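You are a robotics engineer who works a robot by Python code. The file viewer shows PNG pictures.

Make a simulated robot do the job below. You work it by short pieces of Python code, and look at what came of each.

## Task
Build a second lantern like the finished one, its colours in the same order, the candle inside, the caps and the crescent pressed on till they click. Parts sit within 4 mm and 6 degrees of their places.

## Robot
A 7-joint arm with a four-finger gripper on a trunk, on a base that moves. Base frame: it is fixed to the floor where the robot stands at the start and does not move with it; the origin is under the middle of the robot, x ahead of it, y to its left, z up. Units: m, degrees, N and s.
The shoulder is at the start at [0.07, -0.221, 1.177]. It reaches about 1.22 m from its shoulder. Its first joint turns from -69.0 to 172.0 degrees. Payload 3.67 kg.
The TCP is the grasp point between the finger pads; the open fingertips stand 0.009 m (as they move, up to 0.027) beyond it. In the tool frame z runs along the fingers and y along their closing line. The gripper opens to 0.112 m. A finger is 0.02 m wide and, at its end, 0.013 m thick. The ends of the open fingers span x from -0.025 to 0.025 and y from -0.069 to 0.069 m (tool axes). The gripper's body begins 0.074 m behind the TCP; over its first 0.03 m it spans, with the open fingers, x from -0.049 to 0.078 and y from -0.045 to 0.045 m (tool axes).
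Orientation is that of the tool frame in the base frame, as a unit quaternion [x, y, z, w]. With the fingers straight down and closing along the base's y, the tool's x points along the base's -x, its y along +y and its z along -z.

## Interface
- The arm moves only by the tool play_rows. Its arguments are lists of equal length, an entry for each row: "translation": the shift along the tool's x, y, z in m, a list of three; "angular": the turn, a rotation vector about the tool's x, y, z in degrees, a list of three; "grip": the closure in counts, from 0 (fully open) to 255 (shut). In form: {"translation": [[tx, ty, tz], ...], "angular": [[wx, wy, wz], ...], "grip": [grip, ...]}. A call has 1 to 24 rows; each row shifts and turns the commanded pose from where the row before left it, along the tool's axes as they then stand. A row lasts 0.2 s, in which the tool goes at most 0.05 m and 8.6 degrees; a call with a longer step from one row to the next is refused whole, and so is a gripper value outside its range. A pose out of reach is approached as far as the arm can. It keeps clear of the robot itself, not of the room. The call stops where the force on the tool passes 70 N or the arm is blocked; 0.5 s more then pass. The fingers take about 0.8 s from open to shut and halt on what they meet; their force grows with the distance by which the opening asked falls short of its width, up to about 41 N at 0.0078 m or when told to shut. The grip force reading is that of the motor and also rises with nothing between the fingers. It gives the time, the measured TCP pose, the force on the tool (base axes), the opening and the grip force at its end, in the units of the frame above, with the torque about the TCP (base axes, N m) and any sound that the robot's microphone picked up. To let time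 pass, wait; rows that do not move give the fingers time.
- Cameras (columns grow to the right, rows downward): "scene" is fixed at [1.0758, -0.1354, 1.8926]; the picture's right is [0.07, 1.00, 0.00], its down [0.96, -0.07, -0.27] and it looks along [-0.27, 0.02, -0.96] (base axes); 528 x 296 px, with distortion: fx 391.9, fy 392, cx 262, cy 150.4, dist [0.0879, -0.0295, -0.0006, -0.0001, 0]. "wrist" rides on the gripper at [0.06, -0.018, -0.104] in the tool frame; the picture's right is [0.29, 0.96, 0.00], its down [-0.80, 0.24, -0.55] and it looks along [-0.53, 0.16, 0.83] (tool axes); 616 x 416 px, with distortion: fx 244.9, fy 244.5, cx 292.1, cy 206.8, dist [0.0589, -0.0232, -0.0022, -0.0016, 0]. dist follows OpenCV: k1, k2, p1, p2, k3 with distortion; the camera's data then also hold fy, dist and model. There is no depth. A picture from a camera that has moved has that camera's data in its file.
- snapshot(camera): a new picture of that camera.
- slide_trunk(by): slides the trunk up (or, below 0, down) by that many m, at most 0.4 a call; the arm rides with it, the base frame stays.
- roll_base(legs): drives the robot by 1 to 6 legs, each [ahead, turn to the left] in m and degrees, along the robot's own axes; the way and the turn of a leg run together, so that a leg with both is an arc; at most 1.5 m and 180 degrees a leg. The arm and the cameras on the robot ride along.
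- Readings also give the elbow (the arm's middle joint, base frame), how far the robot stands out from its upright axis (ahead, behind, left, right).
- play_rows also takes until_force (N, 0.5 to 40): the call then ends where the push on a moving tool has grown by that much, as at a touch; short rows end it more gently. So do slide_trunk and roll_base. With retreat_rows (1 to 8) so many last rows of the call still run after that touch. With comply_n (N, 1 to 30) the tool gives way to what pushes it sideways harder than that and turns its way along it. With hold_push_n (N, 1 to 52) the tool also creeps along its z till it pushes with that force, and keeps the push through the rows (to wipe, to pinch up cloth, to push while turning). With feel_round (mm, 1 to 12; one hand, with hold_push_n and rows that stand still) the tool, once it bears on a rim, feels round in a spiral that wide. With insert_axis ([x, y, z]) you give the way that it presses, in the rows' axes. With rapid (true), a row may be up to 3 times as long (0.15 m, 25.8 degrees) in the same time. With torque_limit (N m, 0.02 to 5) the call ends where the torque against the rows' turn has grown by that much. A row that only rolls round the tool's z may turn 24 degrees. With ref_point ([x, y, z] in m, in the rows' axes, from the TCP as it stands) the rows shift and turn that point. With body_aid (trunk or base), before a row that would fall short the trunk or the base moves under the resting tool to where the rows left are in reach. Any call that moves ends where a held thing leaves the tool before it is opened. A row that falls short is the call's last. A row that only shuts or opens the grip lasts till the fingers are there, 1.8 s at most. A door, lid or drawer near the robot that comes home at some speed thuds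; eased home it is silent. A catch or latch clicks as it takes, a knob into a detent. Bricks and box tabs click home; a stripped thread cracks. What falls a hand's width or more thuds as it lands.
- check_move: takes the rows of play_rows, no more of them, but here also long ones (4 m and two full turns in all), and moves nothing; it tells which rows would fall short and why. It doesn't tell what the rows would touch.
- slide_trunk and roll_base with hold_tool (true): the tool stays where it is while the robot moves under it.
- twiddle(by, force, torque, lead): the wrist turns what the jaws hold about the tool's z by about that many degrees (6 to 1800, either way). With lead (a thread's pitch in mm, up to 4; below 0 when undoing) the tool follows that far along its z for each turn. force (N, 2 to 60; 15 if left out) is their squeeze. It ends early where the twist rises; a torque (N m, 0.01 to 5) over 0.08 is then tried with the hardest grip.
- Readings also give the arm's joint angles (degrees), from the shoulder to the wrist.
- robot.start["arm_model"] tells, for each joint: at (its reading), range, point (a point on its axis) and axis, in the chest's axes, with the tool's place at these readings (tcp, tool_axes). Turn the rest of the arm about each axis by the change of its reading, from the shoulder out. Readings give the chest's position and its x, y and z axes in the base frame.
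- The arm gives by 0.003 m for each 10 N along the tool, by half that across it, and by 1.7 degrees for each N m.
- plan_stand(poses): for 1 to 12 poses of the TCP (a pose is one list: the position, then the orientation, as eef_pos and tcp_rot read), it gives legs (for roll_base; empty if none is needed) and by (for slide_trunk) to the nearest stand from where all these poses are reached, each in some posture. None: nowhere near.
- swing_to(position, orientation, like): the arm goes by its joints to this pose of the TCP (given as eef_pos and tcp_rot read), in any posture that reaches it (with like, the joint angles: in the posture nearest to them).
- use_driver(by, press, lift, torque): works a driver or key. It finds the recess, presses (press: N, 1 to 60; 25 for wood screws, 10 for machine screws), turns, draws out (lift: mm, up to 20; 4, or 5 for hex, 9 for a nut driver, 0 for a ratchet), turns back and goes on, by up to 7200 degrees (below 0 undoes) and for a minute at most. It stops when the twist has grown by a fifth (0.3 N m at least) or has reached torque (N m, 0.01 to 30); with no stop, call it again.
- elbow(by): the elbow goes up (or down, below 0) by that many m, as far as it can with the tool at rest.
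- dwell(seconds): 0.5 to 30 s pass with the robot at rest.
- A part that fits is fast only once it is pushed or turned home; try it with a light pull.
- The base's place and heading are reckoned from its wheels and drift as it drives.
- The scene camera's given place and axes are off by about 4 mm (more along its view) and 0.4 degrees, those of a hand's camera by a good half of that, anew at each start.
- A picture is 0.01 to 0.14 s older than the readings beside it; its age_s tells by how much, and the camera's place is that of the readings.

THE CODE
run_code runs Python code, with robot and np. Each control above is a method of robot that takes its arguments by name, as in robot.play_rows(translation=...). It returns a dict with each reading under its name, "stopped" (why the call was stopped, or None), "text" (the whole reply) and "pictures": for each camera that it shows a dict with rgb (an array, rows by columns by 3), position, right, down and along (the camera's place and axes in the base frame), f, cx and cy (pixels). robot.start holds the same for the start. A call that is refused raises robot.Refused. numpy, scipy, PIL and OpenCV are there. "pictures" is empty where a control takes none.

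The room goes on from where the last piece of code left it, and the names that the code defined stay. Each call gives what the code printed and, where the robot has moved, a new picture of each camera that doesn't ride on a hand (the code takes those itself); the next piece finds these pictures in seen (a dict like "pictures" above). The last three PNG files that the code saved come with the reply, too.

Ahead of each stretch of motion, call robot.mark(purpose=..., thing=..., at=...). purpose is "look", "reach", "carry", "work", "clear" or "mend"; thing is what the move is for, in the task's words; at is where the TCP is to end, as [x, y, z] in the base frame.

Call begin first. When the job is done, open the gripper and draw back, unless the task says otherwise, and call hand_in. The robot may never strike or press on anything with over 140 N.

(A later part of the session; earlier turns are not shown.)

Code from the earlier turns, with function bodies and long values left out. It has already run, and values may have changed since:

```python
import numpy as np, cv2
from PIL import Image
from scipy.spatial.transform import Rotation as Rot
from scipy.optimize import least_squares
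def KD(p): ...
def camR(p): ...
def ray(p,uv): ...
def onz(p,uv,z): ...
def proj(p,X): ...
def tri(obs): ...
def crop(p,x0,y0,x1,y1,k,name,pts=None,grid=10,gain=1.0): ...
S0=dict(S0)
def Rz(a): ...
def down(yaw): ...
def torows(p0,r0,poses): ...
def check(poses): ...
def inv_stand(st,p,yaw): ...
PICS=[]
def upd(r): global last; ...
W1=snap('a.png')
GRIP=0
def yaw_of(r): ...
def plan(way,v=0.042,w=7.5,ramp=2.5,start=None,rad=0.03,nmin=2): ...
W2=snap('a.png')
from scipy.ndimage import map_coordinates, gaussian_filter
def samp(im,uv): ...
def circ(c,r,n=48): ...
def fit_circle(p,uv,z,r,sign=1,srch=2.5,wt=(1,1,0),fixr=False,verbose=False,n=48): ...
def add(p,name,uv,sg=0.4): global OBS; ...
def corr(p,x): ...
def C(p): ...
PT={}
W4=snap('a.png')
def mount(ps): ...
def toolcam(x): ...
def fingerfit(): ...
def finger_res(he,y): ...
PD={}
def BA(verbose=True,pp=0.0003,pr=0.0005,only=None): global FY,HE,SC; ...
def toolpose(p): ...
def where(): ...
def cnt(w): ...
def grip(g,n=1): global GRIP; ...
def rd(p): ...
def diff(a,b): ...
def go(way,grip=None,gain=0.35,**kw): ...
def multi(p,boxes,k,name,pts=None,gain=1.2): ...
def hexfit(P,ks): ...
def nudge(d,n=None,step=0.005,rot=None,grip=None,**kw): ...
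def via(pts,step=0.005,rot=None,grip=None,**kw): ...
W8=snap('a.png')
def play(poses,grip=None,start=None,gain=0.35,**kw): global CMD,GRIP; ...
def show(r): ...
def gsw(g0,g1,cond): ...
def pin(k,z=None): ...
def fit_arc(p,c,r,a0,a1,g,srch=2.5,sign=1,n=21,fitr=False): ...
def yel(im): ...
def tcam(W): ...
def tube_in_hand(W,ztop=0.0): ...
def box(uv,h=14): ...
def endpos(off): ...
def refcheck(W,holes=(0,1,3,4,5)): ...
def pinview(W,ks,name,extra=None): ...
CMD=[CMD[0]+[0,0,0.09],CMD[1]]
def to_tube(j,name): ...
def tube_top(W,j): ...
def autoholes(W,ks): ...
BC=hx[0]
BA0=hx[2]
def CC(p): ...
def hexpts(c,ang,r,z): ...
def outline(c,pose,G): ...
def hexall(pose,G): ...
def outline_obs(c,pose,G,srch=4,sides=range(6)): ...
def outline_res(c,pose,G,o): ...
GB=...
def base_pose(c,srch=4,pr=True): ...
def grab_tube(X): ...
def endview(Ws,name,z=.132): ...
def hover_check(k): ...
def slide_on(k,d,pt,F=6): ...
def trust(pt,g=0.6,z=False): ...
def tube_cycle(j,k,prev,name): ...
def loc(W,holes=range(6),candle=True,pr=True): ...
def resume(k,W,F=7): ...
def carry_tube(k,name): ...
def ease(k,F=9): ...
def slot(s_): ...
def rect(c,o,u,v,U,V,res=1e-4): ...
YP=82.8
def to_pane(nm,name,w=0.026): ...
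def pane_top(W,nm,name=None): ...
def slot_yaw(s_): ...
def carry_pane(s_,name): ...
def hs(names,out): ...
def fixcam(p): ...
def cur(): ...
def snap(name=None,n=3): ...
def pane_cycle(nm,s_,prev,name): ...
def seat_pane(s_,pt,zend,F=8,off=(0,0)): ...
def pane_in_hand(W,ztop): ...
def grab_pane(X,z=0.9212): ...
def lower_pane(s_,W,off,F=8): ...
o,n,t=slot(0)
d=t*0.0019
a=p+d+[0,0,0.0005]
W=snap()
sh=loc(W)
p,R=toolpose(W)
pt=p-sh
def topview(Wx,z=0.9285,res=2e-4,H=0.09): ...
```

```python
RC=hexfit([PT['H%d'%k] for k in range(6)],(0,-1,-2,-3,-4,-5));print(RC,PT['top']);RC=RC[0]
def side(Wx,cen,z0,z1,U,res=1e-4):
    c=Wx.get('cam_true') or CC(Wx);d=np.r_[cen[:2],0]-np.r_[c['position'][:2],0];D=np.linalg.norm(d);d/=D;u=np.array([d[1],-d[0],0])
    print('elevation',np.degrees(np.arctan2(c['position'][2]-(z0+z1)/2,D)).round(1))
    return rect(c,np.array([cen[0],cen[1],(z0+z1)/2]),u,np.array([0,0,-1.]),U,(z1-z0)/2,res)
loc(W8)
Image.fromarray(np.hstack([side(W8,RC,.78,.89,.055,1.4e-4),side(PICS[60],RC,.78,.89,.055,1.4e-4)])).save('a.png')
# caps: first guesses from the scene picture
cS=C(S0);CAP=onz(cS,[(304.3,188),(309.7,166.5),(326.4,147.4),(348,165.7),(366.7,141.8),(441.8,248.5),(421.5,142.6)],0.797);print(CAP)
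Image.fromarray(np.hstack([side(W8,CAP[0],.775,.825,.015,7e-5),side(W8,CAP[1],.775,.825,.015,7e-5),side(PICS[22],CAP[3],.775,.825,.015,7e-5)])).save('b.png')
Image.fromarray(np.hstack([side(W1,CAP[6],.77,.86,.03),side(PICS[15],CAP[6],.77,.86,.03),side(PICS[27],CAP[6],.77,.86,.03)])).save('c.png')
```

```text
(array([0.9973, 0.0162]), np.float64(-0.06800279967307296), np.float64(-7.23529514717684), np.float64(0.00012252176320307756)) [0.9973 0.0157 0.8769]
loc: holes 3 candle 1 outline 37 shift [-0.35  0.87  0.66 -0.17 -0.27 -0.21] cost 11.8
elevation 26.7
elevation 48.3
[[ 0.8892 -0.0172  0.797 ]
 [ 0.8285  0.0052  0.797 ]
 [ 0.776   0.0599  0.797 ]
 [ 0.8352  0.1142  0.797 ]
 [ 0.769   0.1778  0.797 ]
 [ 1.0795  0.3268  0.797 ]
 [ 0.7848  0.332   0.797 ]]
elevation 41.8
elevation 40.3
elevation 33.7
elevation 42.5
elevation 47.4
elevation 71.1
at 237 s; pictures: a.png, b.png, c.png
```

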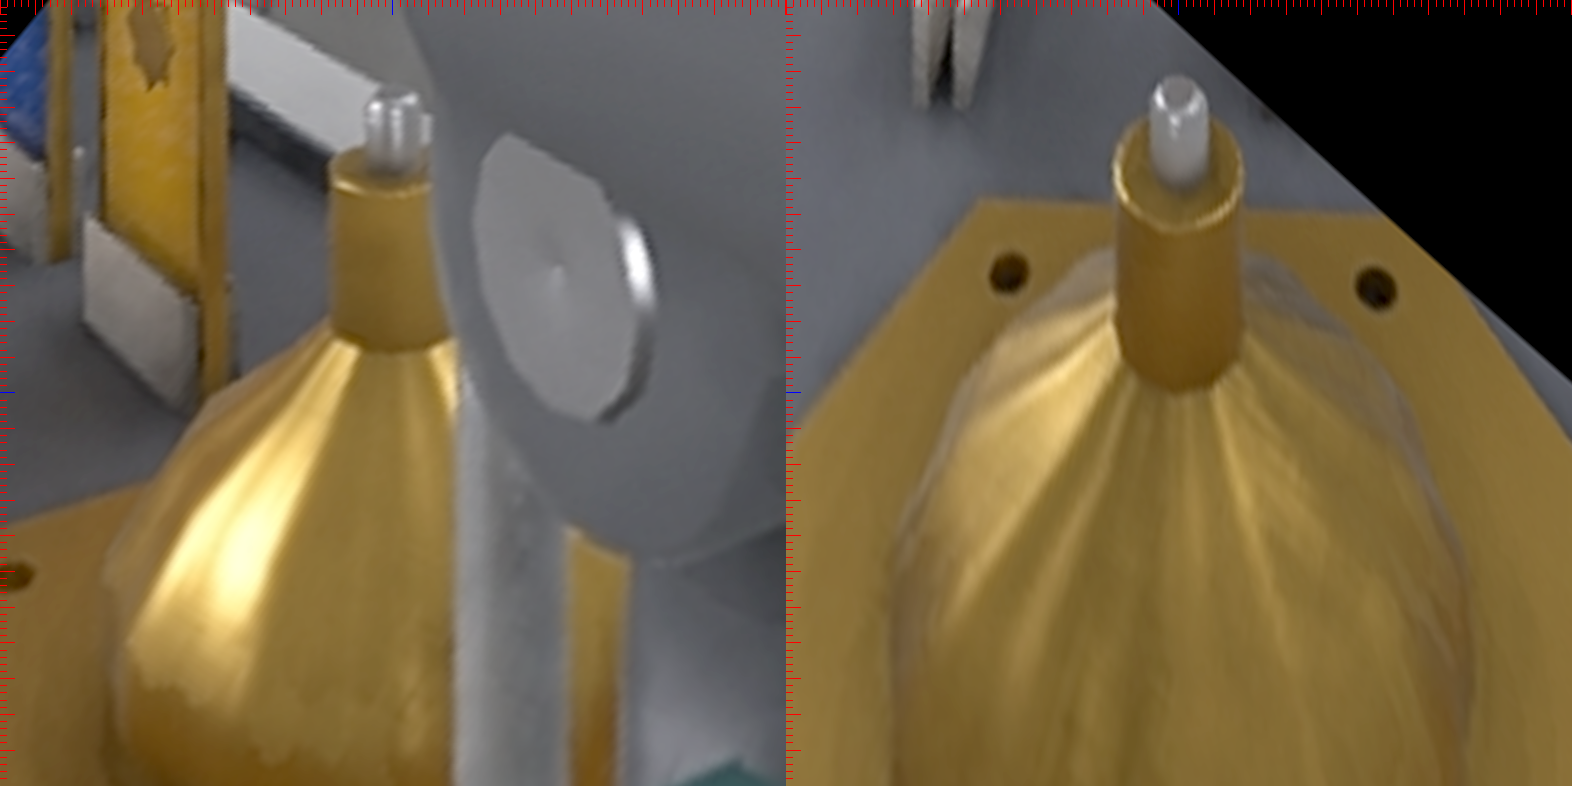

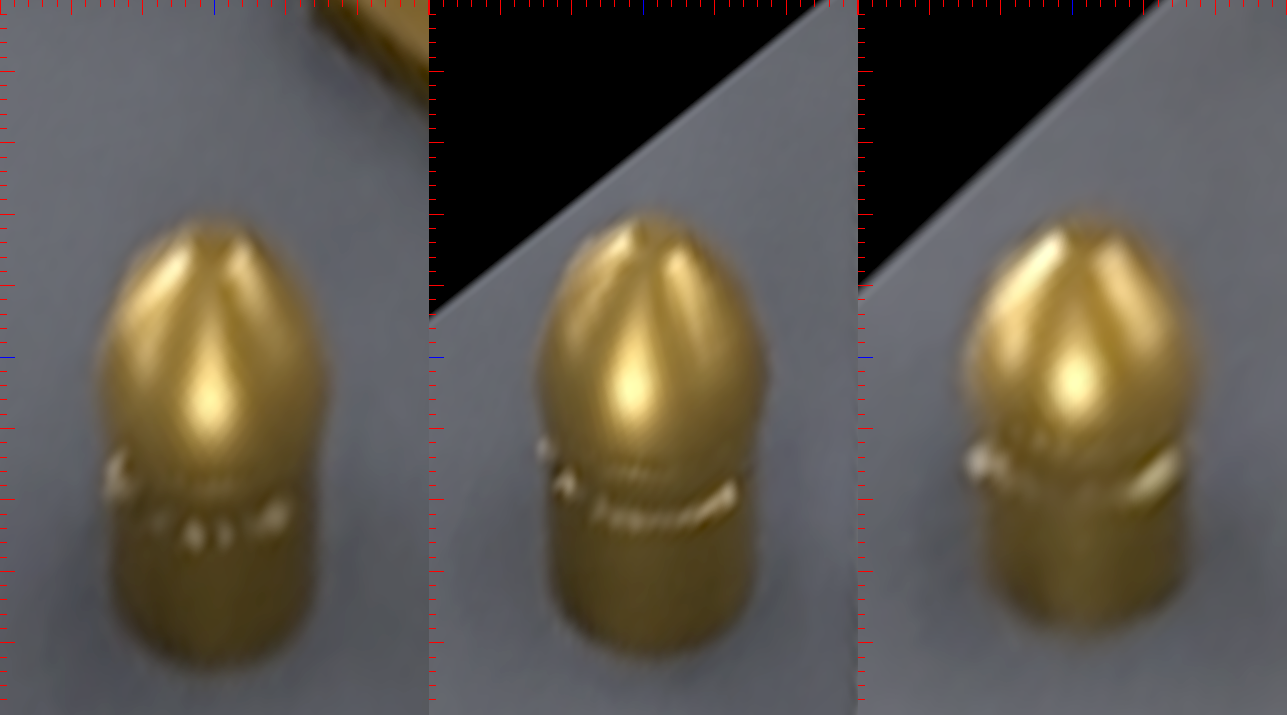

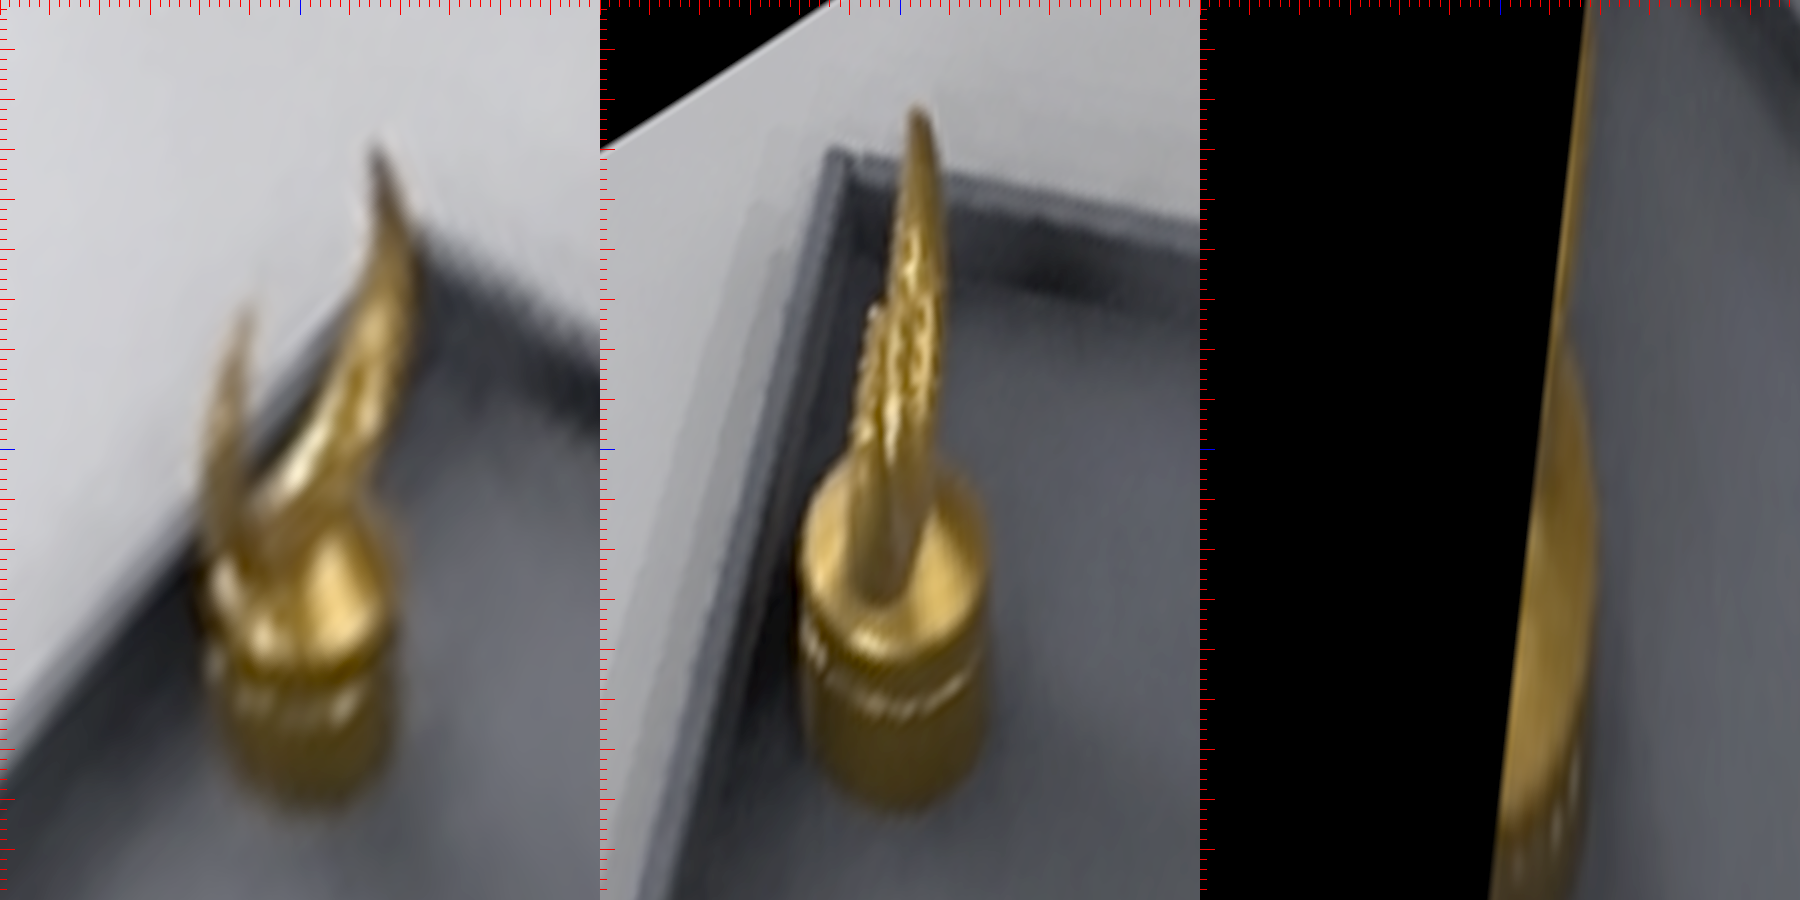

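```python
c=C(W2)
print('model caps',[tri([(C(W2),a),(C(W4),b)]) for a,b in []])
X=onz(C(W4),[(412.5,186),(460,114),(556,95.5)],0.787);print(X)
MC=X[0]+X[2]-X[1];print('model centre',MC)
mask=np.std([PICS[i]['rgb'].astype(float).mean(2) for i in range(0,60,3)],0)
out=[]
for i,p in enumerate(PICS):
    c=C(p);Q=np.array([MC[0],MC[1],1.04]);d=(Q-c['position'])@camR(c)
    if d[2]<=0.02 or abs(d[0]/d[2])>1.5 or abs(d[1]/d[2])>1: continue
    uv=proj(c,Q)
    if 0<uv[0]<616 and 0<uv[1]<416: out.append((i,np.round(uv),round(np.linalg.norm(d),2)))
print(out)
```

```text
model caps []
[[1.0635 0.426  0.787 ]
 [0.976  0.4365 0.787 ]
 [0.9448 0.5206 0.787 ]]
model centre [1.0323 0.5101 0.787 ]
[(0, array([521., 369.]), np.float64(0.61)), (1, array([258., 396.]), np.float64(0.31)), (2, array([501., 365.]), np.float64(0.31))]
at 237 s; pictures: none, as the robot has not moved
```

```python
x,y,z=CMD[0];R=CMD[1]
robot.mark(purpose='clear',thing='the other green pane',at=[x,y,0.99]);grip(cnt(0.018))
robot.mark(purpose='reach',thing='the roof',at=[RC[0],RC[1],0.8745])
r=go([((x,y,1.0),R,0.02),((RC[0],RC[1],0.99),down(YP),0.04),((RC[0],RC[1],0.912),down(YP))],grip=gsw(GRIP,cnt(0.03),lambda p:p[2]>0.978))
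W=snap('a.png');sh=loc(W,candle=False);p,R=toolpose(W);pt=p-sh;print('true tool - roof',(pt[:2]-RC)*1e3,pt[2]);trust(pt,.4)
Image.fromarray(topview(W)).save('b.png')
```

```text
t 237.5 F [0.6, 0.8, 0.8] T [0.02, 0.01, -0.02] w 0.0178 gf 0.1 ['mean force: [-0.03, -0.32, 0.11]']
t 240.9 F [-0.3, -0.4, 1.1] T [0.0, 0.0, -0.01] w 0.0301 gf 0.0 []
tool [0.9997 0.0168 0.9106] rpy [ 0.1  -0.04 82.82]
  vs commanded [ 2.4  0.6 -1.4] [0.06 0.09 0.02] joints [128.4, 14.8, -12.1, 101.8, 1.3, -25.2, -72.9]
pic 61
loc: holes 5 candle 0 outline 0 shift [ 0.61  0.65 -0.7  -0.03  0.17  0.06] cost 4.0
true tool - roof [ 1.7635 -0.0315] 0.9113122832360877
true - commanded [ 1.4 -0.1  0. ]
at 241 s; pictures: scene, a.png, b.png
```

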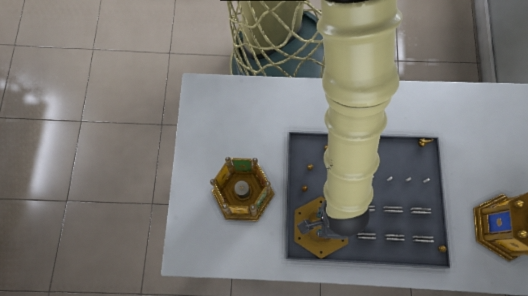

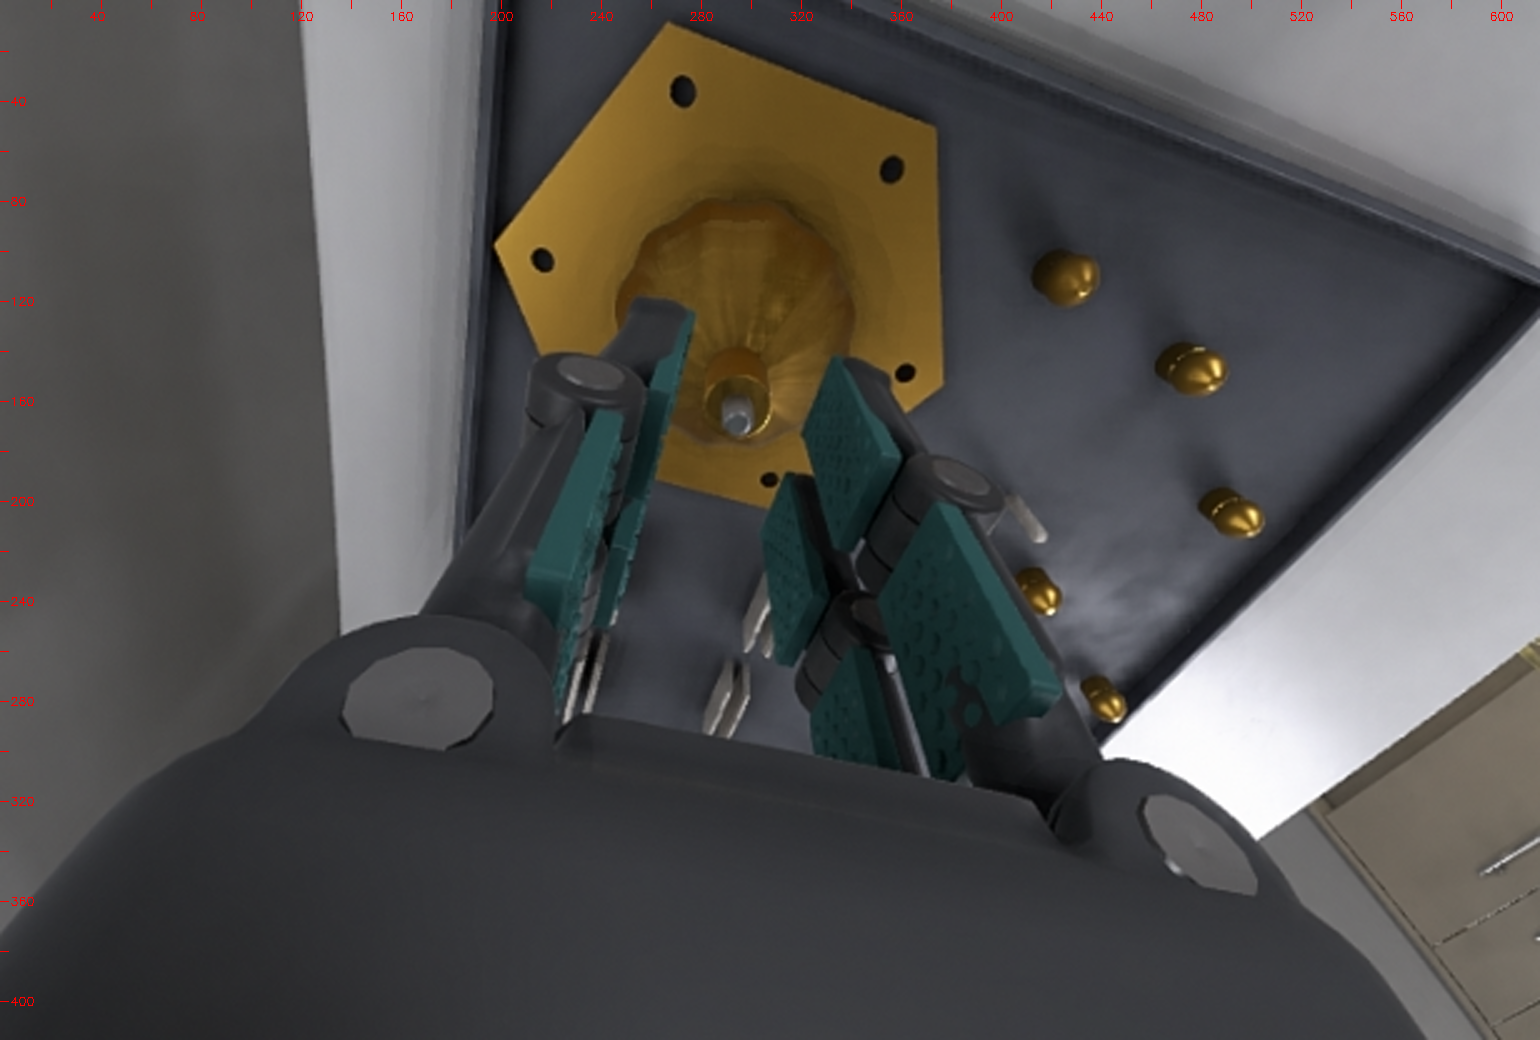

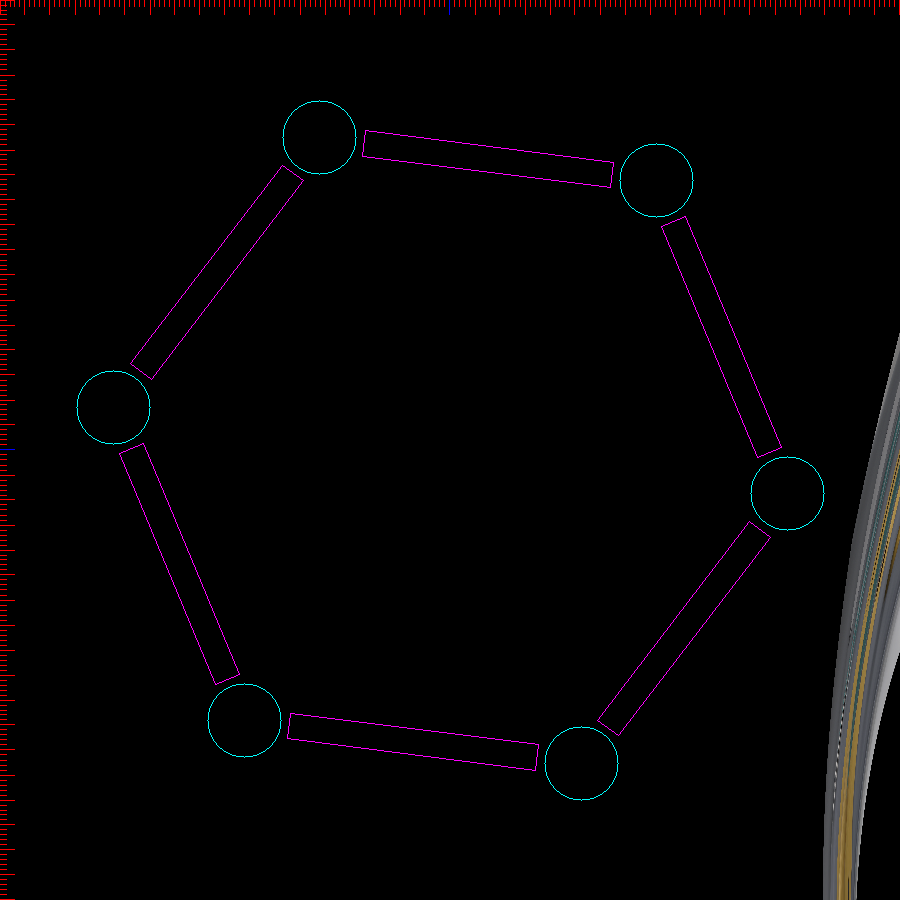

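```python
p,R=cur();d=np.array([-0.0013,0.0,0.8745-pt[2]])
ps=[(p+d*np.array([f,f,g]),R) for f,g in((.6,.2),(1,.55),(1,.85),(1,1),(1,1))]
r=play(ps,[GRIP]*4+[cnt(0.007)],start=(p,R))
WR=snap('a.png')
PZ=np.array([0,.0100,.0115,.0135,.0160,.0190,.0215,.0235]);PR=np.array([.0075,.0075,.0079,.0080,.0073,.0055,.0035,.0008]);ZF=0.785
def sil(c,xy,z0,PZ,PR,n=28):
    P=np.vstack([circ([xy[0],xy[1],z0+z],r,40) for z,r in zip(PZ,PR)]);V=proj(c,P);a=np.linspace(0,2*np.pi,n,endpoint=False);N=np.c_[np.cos(a),np.sin(a)]
    k=(V@N.T).argmax(0);return V[k],N
def sil_obs(c,xy,z0,PZ,PR,srch=3):
    q,N=sil(c,xy,z0,PZ,PR);g=yel(c['rgb']);ds=np.linspace(-srch,srch,31);P=q[:,None]+N[:,None]*ds[None,:,None]
    v=map_coordinates(g,[P[...,1],P[...,0]],order=3,mode='nearest');gr=-np.gradient(v,ds,axis=1);k=gr.argmax(1)
    e=q+N*ds[k][:,None];ok=(k>0)&(k<30)&(gr.max(1)>7)&(v[:,-1]<12)&(e[:,0]>3)&(e[:,0]<612)&(e[:,1]>3)&(e[:,1]<412)
    return np.sum(e*N,1),ok
def sil_res(c,xy,z0,PZ,PR,ob):
    q,N=sil(c,xy,z0,PZ,PR);return (np.sum(q*N,1)-ob[0])[ob[1]]
def cap_fit(c,xy,z0=None,srch=4):
    x=np.array(xy[:2],float);z0=ZF if z0 is None else z0
    for it in range(3):
        ob=sil_obs(c,x,z0,PZ,PR,srch if it==0 else 2.5)
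        if ob[1].sum()<8: return None,9,0
        o=least_squares(lambda y:sil_res(c,y,z0,PZ,PR,ob),x,loss='soft_l1',f_scale=.4,x_scale=1e-3);x=o.x
    return x,np.sqrt(np.mean(o.fun**2)),ob[1].sum()
views=[p['cam_true'] if 'cam_true' in p else CC(p) for i,p in enumerate(PICS[:62]) if ('cam_true' in p or id(p) in PD) and (i<33 or i>=57 or i in(40,41,42))]
use=[]
for j in range(6):
    L=[]
    for c in views:
        d=(CAP[j]-c['position'])@camR(c)
        if d[2]<.05 or abs(d[0]/d[2])>1.3 or abs(d[1]/d[2])>.9: continue
        x,e,n=cap_fit(c,CAP[j])
        if x is not None and n>=24 and e<.7: L.append(x);use.append((j,c))
    print(j,len(L),np.mean(L,0) if L else None,np.std(L,0)*1e3 if L else None)
    if L: CAP[j,:2]=np.median(L,0)
```

```text
t 242.4 F [-0.8, 0.5, 0.3] T [-0.05, 0.02, 0.04] w 0.0161 gf 29.9 []
tool [0.9957 0.0189 0.8734] rpy [ 0.14 -0.1  82.87]
  vs commanded [-1.2  2.7 -1.6] [0.11 0.12 0.07] joints [124.8, 15.5, -10.9, 100.8, 1.1, -22.7, -72.6]
pic 62
0 22 [ 0.8893 -0.0169] [0.2137 0.1404]
1 21 [0.8292 0.006 ] [0.2043 0.2661]
2 10 [0.7763 0.0614] [0.1862 0.2958]
3 20 [0.8365 0.1153] [0.2633 0.4315]
4 12 [0.7704 0.1792] [0.2829 0.6391]
5 1 [1.0797 0.3268] [0. 0.]
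at 242 s; pictures: scene, a.png
```

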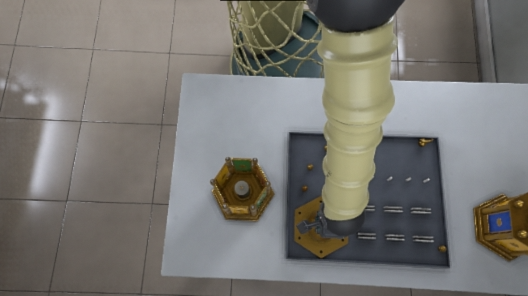

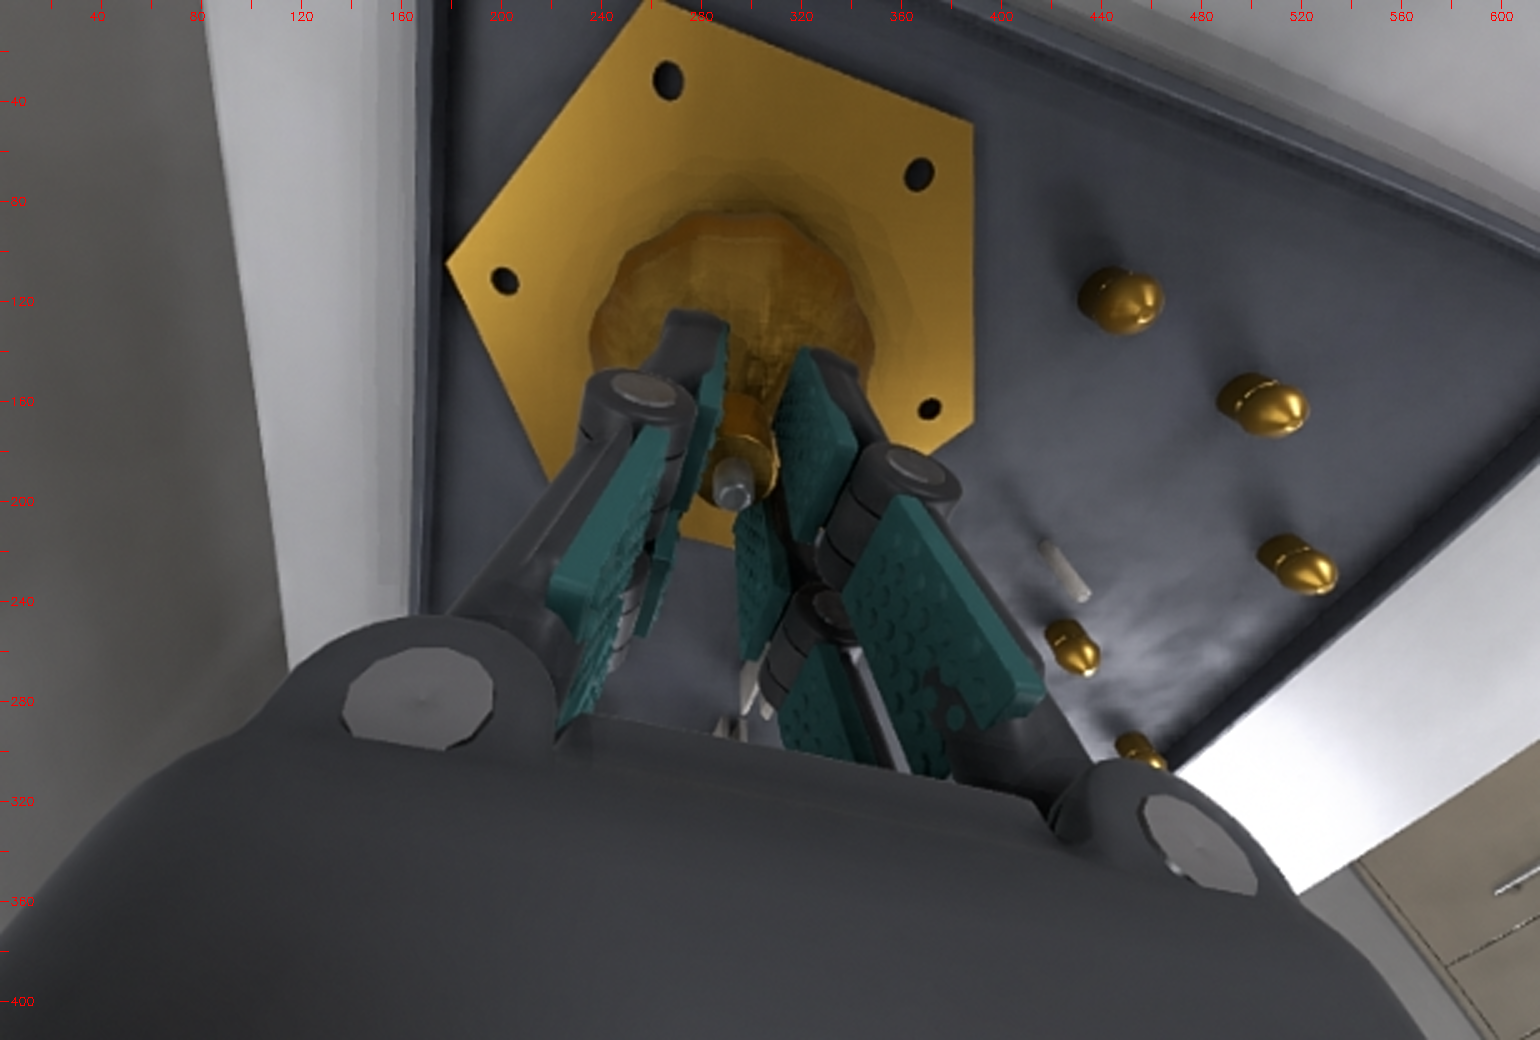

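```python
# refine the caps' profile and places
OB=[sil_obs(c,CAP[j],ZF,PZ,PR,2.5) for j,c in use];PR0=PR.copy();PZ0=PZ.copy()
def f(x): return np.concatenate([sil_res(c,x[2*j:2*j+2],ZF+x[12],PZ0*(1+x[13]),PR0+x[14:],ob) for (j,c),ob in zip(use,OB)]+[x[14:]/.0005,[x[12]/.001]])
o=least_squares(f,np.r_[CAP[:6,:2].ravel(),0,0,np.zeros(8)],loss='soft_l1',f_scale=.4,x_scale=1e-3)
CAP[:6,:2]=o.x[:12].reshape(6,2);ZF+=o.x[12];PZ=PZ0*(1+o.x[13]);PR=PR0+o.x[14:];print(CAP[:6,:2],ZF,PZ,PR,np.median(np.abs(o.fun)))
def loc2(W,caps,outline=False):
    c=C(W);x=np.zeros(6);pose=np.array([BC[0]+.00045,BC[1]+.00045,BA0+.2])
    def cam(x):
        q=dict(c);q['position']=c['position']-x[:3];M=Rot.from_rotvec(x[3:]).as_matrix()@camR(c);q['right'],q['down'],q['along']=M.T;return q
    vis=[]
    for j in caps:
        d=(CAP[j]-c['position'])@camR(c)
        if d[2]<.05 or abs(d[0]/d[2])>1.3 or abs(d[1]/d[2])>.9: continue
        y,e,n=cap_fit(c,CAP[j])
        if y is not None and n>=18 and e<.7: vis.append(j)
    for it in range(3):
        ob=[sil_obs(cam(x),CAP[j],ZF,PZ,PR,3.5 if it==0 else 2.5) for j in vis];ol=outline_obs(cam(x),pose,GB,4 if it==0 else 2.5) if outline else []
        def f(x):
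            q=cam(x);return np.concatenate([x[:3]/.0008,x[3:]/.0007]+[sil_res(q,CAP[j],ZF,PZ,PR,b)/.7 for j,b in zip(vis,ob)]+([outline_res(q,pose,GB,ol)/1.0] if len(ol) else []))
        o=least_squares(f,x,loss='soft_l1',f_scale=1.5,x_scale=1e-3);x=o.x
    print('loc2: caps',vis,'outline',len(ol),'shift',np.round(x*1e3,2),'cost',round(2*o.cost,1));W['cam_true']=cam(x);return x[:3]
sh=loc2(WR,range(5));print(toolpose(WR)[0]-sh)
def roof_in_hand(W,x0):
    tc=tcam(W);a0=np.radians(30+60*np.arange(6))
    def H(x):
        P=.068*np.c_[np.cos(a0),np.sin(a0),0*a0];return Rot.from_rotvec(x[3:]).apply(P)+x[:3]
    ks=[];UV=[]
    for k in range(6):
        X=H(x0)[k];uv=proj(tc,X)
        q,rr,e=fit_circle(tc,uv,X[2],.0037,sign=0 if 0 else -1,srch=3.5)
        if e<.2 and abs(rr-.0037)<.0004: ks.append(k);UV.append(q)
    o=least_squares(lambda x:np.r_[((proj(tc,H(x)[ks])-UV)/.15).ravel(),(x[3:5]-x0[3:5])/.01],x0,x_scale=1e-3)
    print('roof in hand',ks,np.round(o.x[:3]*1e3,2),np.round(np.degrees(o.x[3:]),2),'res',np.round(o.cost,1));return o.x,H(o.x)
xr,Hh=roof_in_hand(WR,np.array([0,0,.0845,0,0,0]))
robot.mark(purpose='carry',thing='the roof',at=[BC[0],BC[1],1.02])
x,y,z=CMD[0];R=CMD[1]
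r=go([((x,y,z+.04),R,0.02),((x-0.01,y-0.02,1.075),None,0.07),((BC[0],BC[1],1.075),down(-7.25),0.02),((BC[0],BC[1],1.043),down(-7.25))],v=0.035,w=7)
W=snap('a.png')
```

```text
[[ 0.8892 -0.0171]
 [ 0.8291  0.0058]
 [ 0.7763  0.0611]
 [ 0.8364  0.1152]
 [ 0.7704  0.1791]
 [ 1.0795  0.3266]] 0.7849319101754962 [0.     0.0098 0.0113 0.0133 0.0157 0.0187 0.0211 0.0231] [0.0069 0.0075 0.0076 0.0077 0.0073 0.0055 0.0036 0.0004] 0.25082571152337607
loc2: caps [0, 1, 2, 3] outline 0 shift [-0.72  0.99 -0.15  0.1  -0.08 -0.35] cost 42.4
[0.9964 0.0179 0.8735]
roof in hand [0, 1, 4, 5] [ 1.51 -0.16 83.94] [0.28 0.05 0.05] res 0.2
t 246.6 F [0.4, 0.0, -2.4] T [0.0, 0.01, 0.01] w 0.0161 gf 28.7 []
tool [ 0.883  -0.1921  1.0425] rpy [-0.12  0.03 -7.2 ]
  vs commanded [-1.9 -0.6 -0.5] [-0.11  0.04  0.05] joints [145.2, 10.0, -39.6, 121.7, 31.6, -28.7, -29.4]
pic 63
at 247 s; pictures: scene, a.png
```

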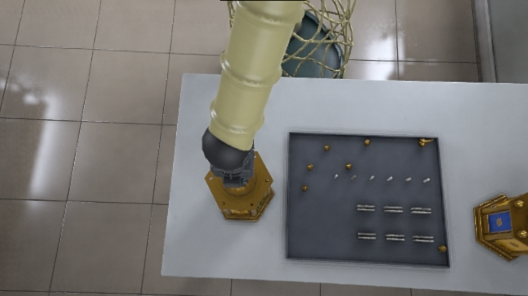

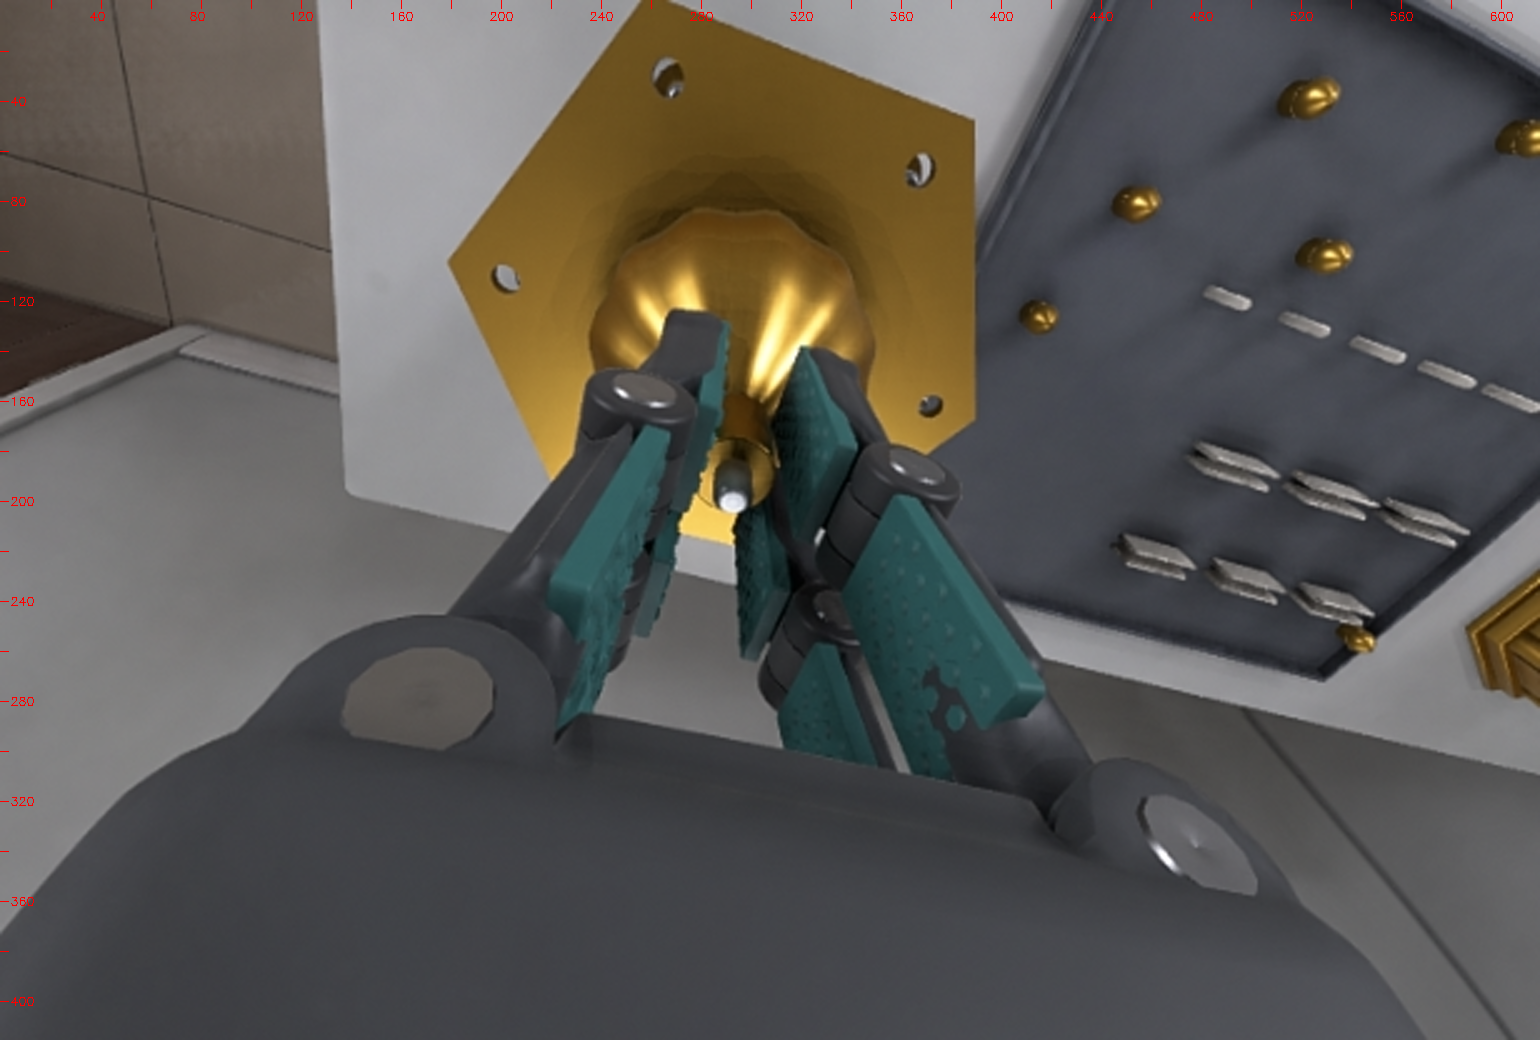

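```python
def roof_edges(W,x0,rc,fit_rc=False):
    tc=tcam(W);g=gaussian_filter(W['rgb'].astype(float),(.4,.4,0));a0=np.radians(30+60*np.arange(6));x=np.r_[x0,rc]
    def V(x): return Rot.from_rotvec(x[3:6]).apply(x[6]*np.c_[np.cos(a0),np.sin(a0),0*a0])+x[:3]
    segs=[(5,0,.1,.95),(0,1,.05,.95),(1,2,.02,.18),(4,5,.05,.85),(3,4,.35,.95)]
    def pts(x):
        v=V(x);return [proj(tc,v[i]+np.linspace(a,b,int(30*(b-a)))[:,None]*(v[j]-v[i])) for i,j,a,b in segs]
    for it in range(3):
        E=[];N=[];cen=proj(tc,x[:3])
        for q in pts(x):
            d=q[-1]-q[0];n=np.array([d[1],-d[0]])/np.linalg.norm(d);n*=np.sign(n@(q.mean(0)-cen));ds=np.linspace(-3.5,3.5,57);P=q[:,None]+ds[None,:,None]*n
            v=samp(g,P);gr=np.linalg.norm(np.gradient(v,ds,axis=1),axis=2);E.append(q+ds[gr.argmax(1)][:,None]*n);N.append(np.tile(n,(len(q),1)))
        E=np.vstack(E);N=np.vstack(N)
        def f(y):
            r=[np.sum((np.vstack(pts(y))-E)*N,1)/.3]
            r.append((y[:6]-x0)/1e-6 if fit_rc else np.r_[(y[6]-rc)/1e-6,(y[2]-x0[2])/.0005,(y[3:5]-x0[3:5])/.01]);return np.concatenate(r)
        o=least_squares(f,x,loss='soft_l1',x_scale=1e-3);x=o.x
    print('roof edges',np.round(x[:3]*1e3,2),np.round(np.degrees(x[3:6]),2),round(x[6],5),'res',round(np.median(np.abs(o.fun)),2));return x
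RCORN=roof_edges(WR,xr,0.0875,True)[6];roof_edges(WR,xr,RCORN)
def roof_check(W,x0,name='a.png'):
    x=roof_edges(W,x0,RCORN)[:6];sh=loc2(W,range(5));p,R=toolpose(W);pt=p-sh
    a0=np.radians(30+60*np.arange(6));Ht=Rot.from_rotvec(x[3:]).apply(.068*np.c_[np.cos(a0),np.sin(a0),0*a0])+x[:3];Hw=pt+R.apply(Ht)
    ks=[int(np.argmin([np.linalg.norm(pin(k)[:2]-h[:2]) for k in range(6)])) for h in Hw]
    hx=hexfit(Hw,ks);print('roof centre - base',np.round((hx[0]-BC)*1e3,2),'turn',round(hx[2]-BA0,2),'hole z',np.round(Hw[:,2],4),'tool',pt)
    c=W['cam_true'];q=proj(tcam(W),Ht)
    multi(W,[box(q[i],11) for i in(4,5,0,1)],17,name,pts=np.vstack([proj(c,[pin(k) for k in range(6)])]+[proj(tcam(W),circ(h,.00375,14)) for h in Ht]))
    return x,BC-hx[0],BA0-hx[2],pt,Hw[:,2].mean()
xr2,d,da,pt,hz=roof_check(W,xr)
```

```text
roof edges [ 1.51 -0.16 83.94] [0.28 0.05 0.05] 0.08404 res 0.4
roof edges [ 1.52 -0.17 83.89] [ 0.18 -0.1  -0.  ] 0.08404 res 0.39
roof edges [ 2.09 -0.12 84.18] [ 0.02  0.65 -0.17] 0.08404 res 0.03
loc2: caps [0, 1, 2, 3] outline 0 shift [-0.6   0.78 -0.07 -0.19 -0.1  -0.07] cost 18.4
roof centre - base [-3.49 -1.41] turn 0.31 hole z [0.959  0.9582 0.9576 0.9577 0.9585 0.9591] tool [ 0.8836 -0.1929  1.0425]
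at 247 s; pictures: a.png
```

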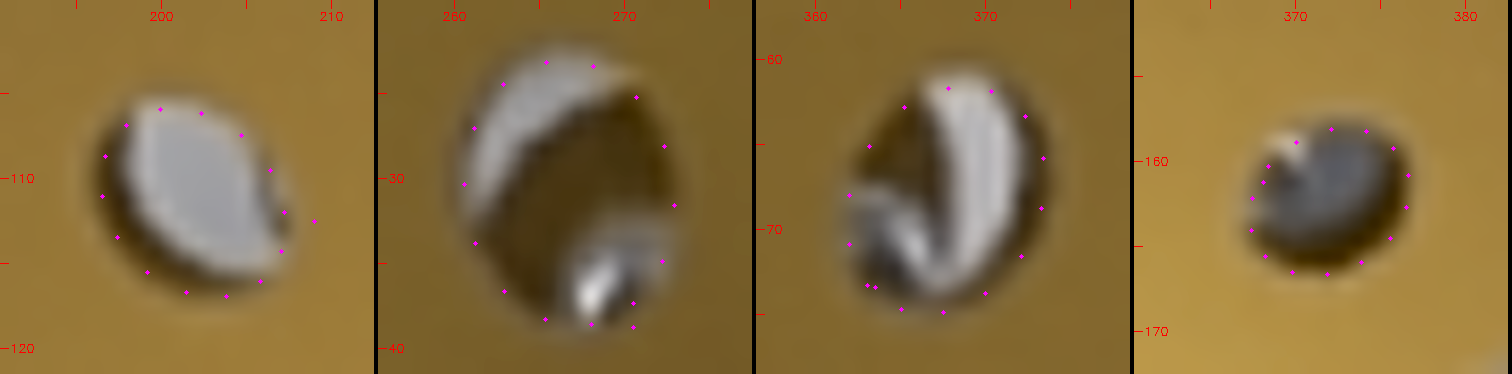

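```python
def roof_target(x,z):
    Rr=down(BA0+0.05-30);Rt=Rr*Rot.from_rotvec(x[3:]).inv();return np.array([BC[0],BC[1],z])-Rt.apply(x[:3]),Rt
tp,Rt=roof_target(xr2,0.9545);p,R=cur();print(tp-pt)
r=via([p+(tp-pt)],step=0.0022,rot=Rt)
W=snap();xr2,d,da,pt,hz=roof_check(W,xr2)
```

```text
[ 0.0025  0.0013 -0.0038]
t 247.5 F [0.1, -0.3, -2.2] T [0.02, -0.02, 0.03] w 0.0161 gf 29.2 []
tool [ 0.8875 -0.1907  1.0385] rpy [-0.07 -0.44 -7.28]
  vs commanded [ 0.4 -0.4 -0.6] [-0.16  0.26  0.22] joints [144.9, 10.3, -39.1, 121.5, 31.8, -27.9, -29.3]
pic 64
roof edges [ 2.12 -0.13 84.23] [ 0.    0.74 -0.18] 0.08404 res 0.04
loc2: caps [0, 1, 2, 3] outline 0 shift [ 0.31  0.41 -0.2  -0.14  0.13  0.21] cost 27.9
roof centre - base [0.73 0.34] turn 0.24 hole z [0.9547 0.9544 0.9541 0.9542 0.9545 0.9548] tool [ 0.8872 -0.1911  1.0387]
at 248 s; pictures: scene, a.png
```

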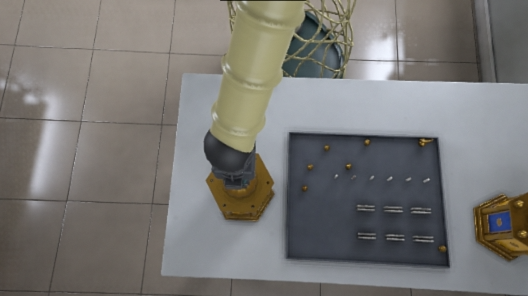

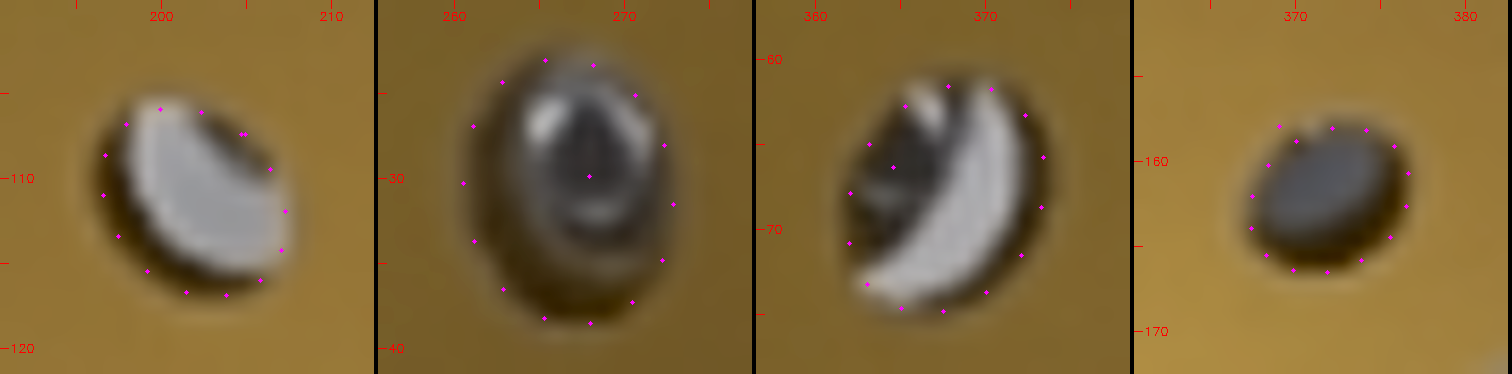

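```python
p,R=cur();a=p+[-0.0012,-0.0003,-0.001]
R2=Rz(-0.2)*R
r=play([(a,R2)]+[(x,R2) for x in np.linspace(a,a-[0,0,0.024],9)[1:]],start=(p,R),until_force=7)
W=snap('b.png');xr3,d,da,pt,hz=roof_check(W,xr2)
```

```text
t 249.8 F [-1.2, -2.8, -0.4] T [-0.03, 0.01, -0.01] w 0.0143 gf 40.9 ["stopped in row 9: the force on the tool changed by as much as was asked; the commanded pose now lies on the row's line, as far along as the tool got"]
tool [ 0.8858 -0.1905  1.0205] rpy [ 0.18 -0.46 -7.75]
  vs commanded [-0.3  0.1 -0. ] [ 0.11  0.17 -0.08] joints [143.8, 11.9, -38.0, 121.5, 32.3, -25.9, -29.3]
pic 65
roof edges [ 0.97 -0.42 84.58] [ 0.21  0.48 -0.44] 0.08404 res 0.38
loc2: caps [0, 1, 2, 3] outline 0 shift [-0.21  0.56  0.04 -0.14 -0.07  0.17] cost 17.8
roof centre - base [0.72 0.35] turn 0.02 hole z [0.9359 0.9358 0.9358 0.9359 0.9359 0.9359] tool [ 0.886  -0.191   1.0204]
at 250 s; pictures: scene, b.png, a.png
```

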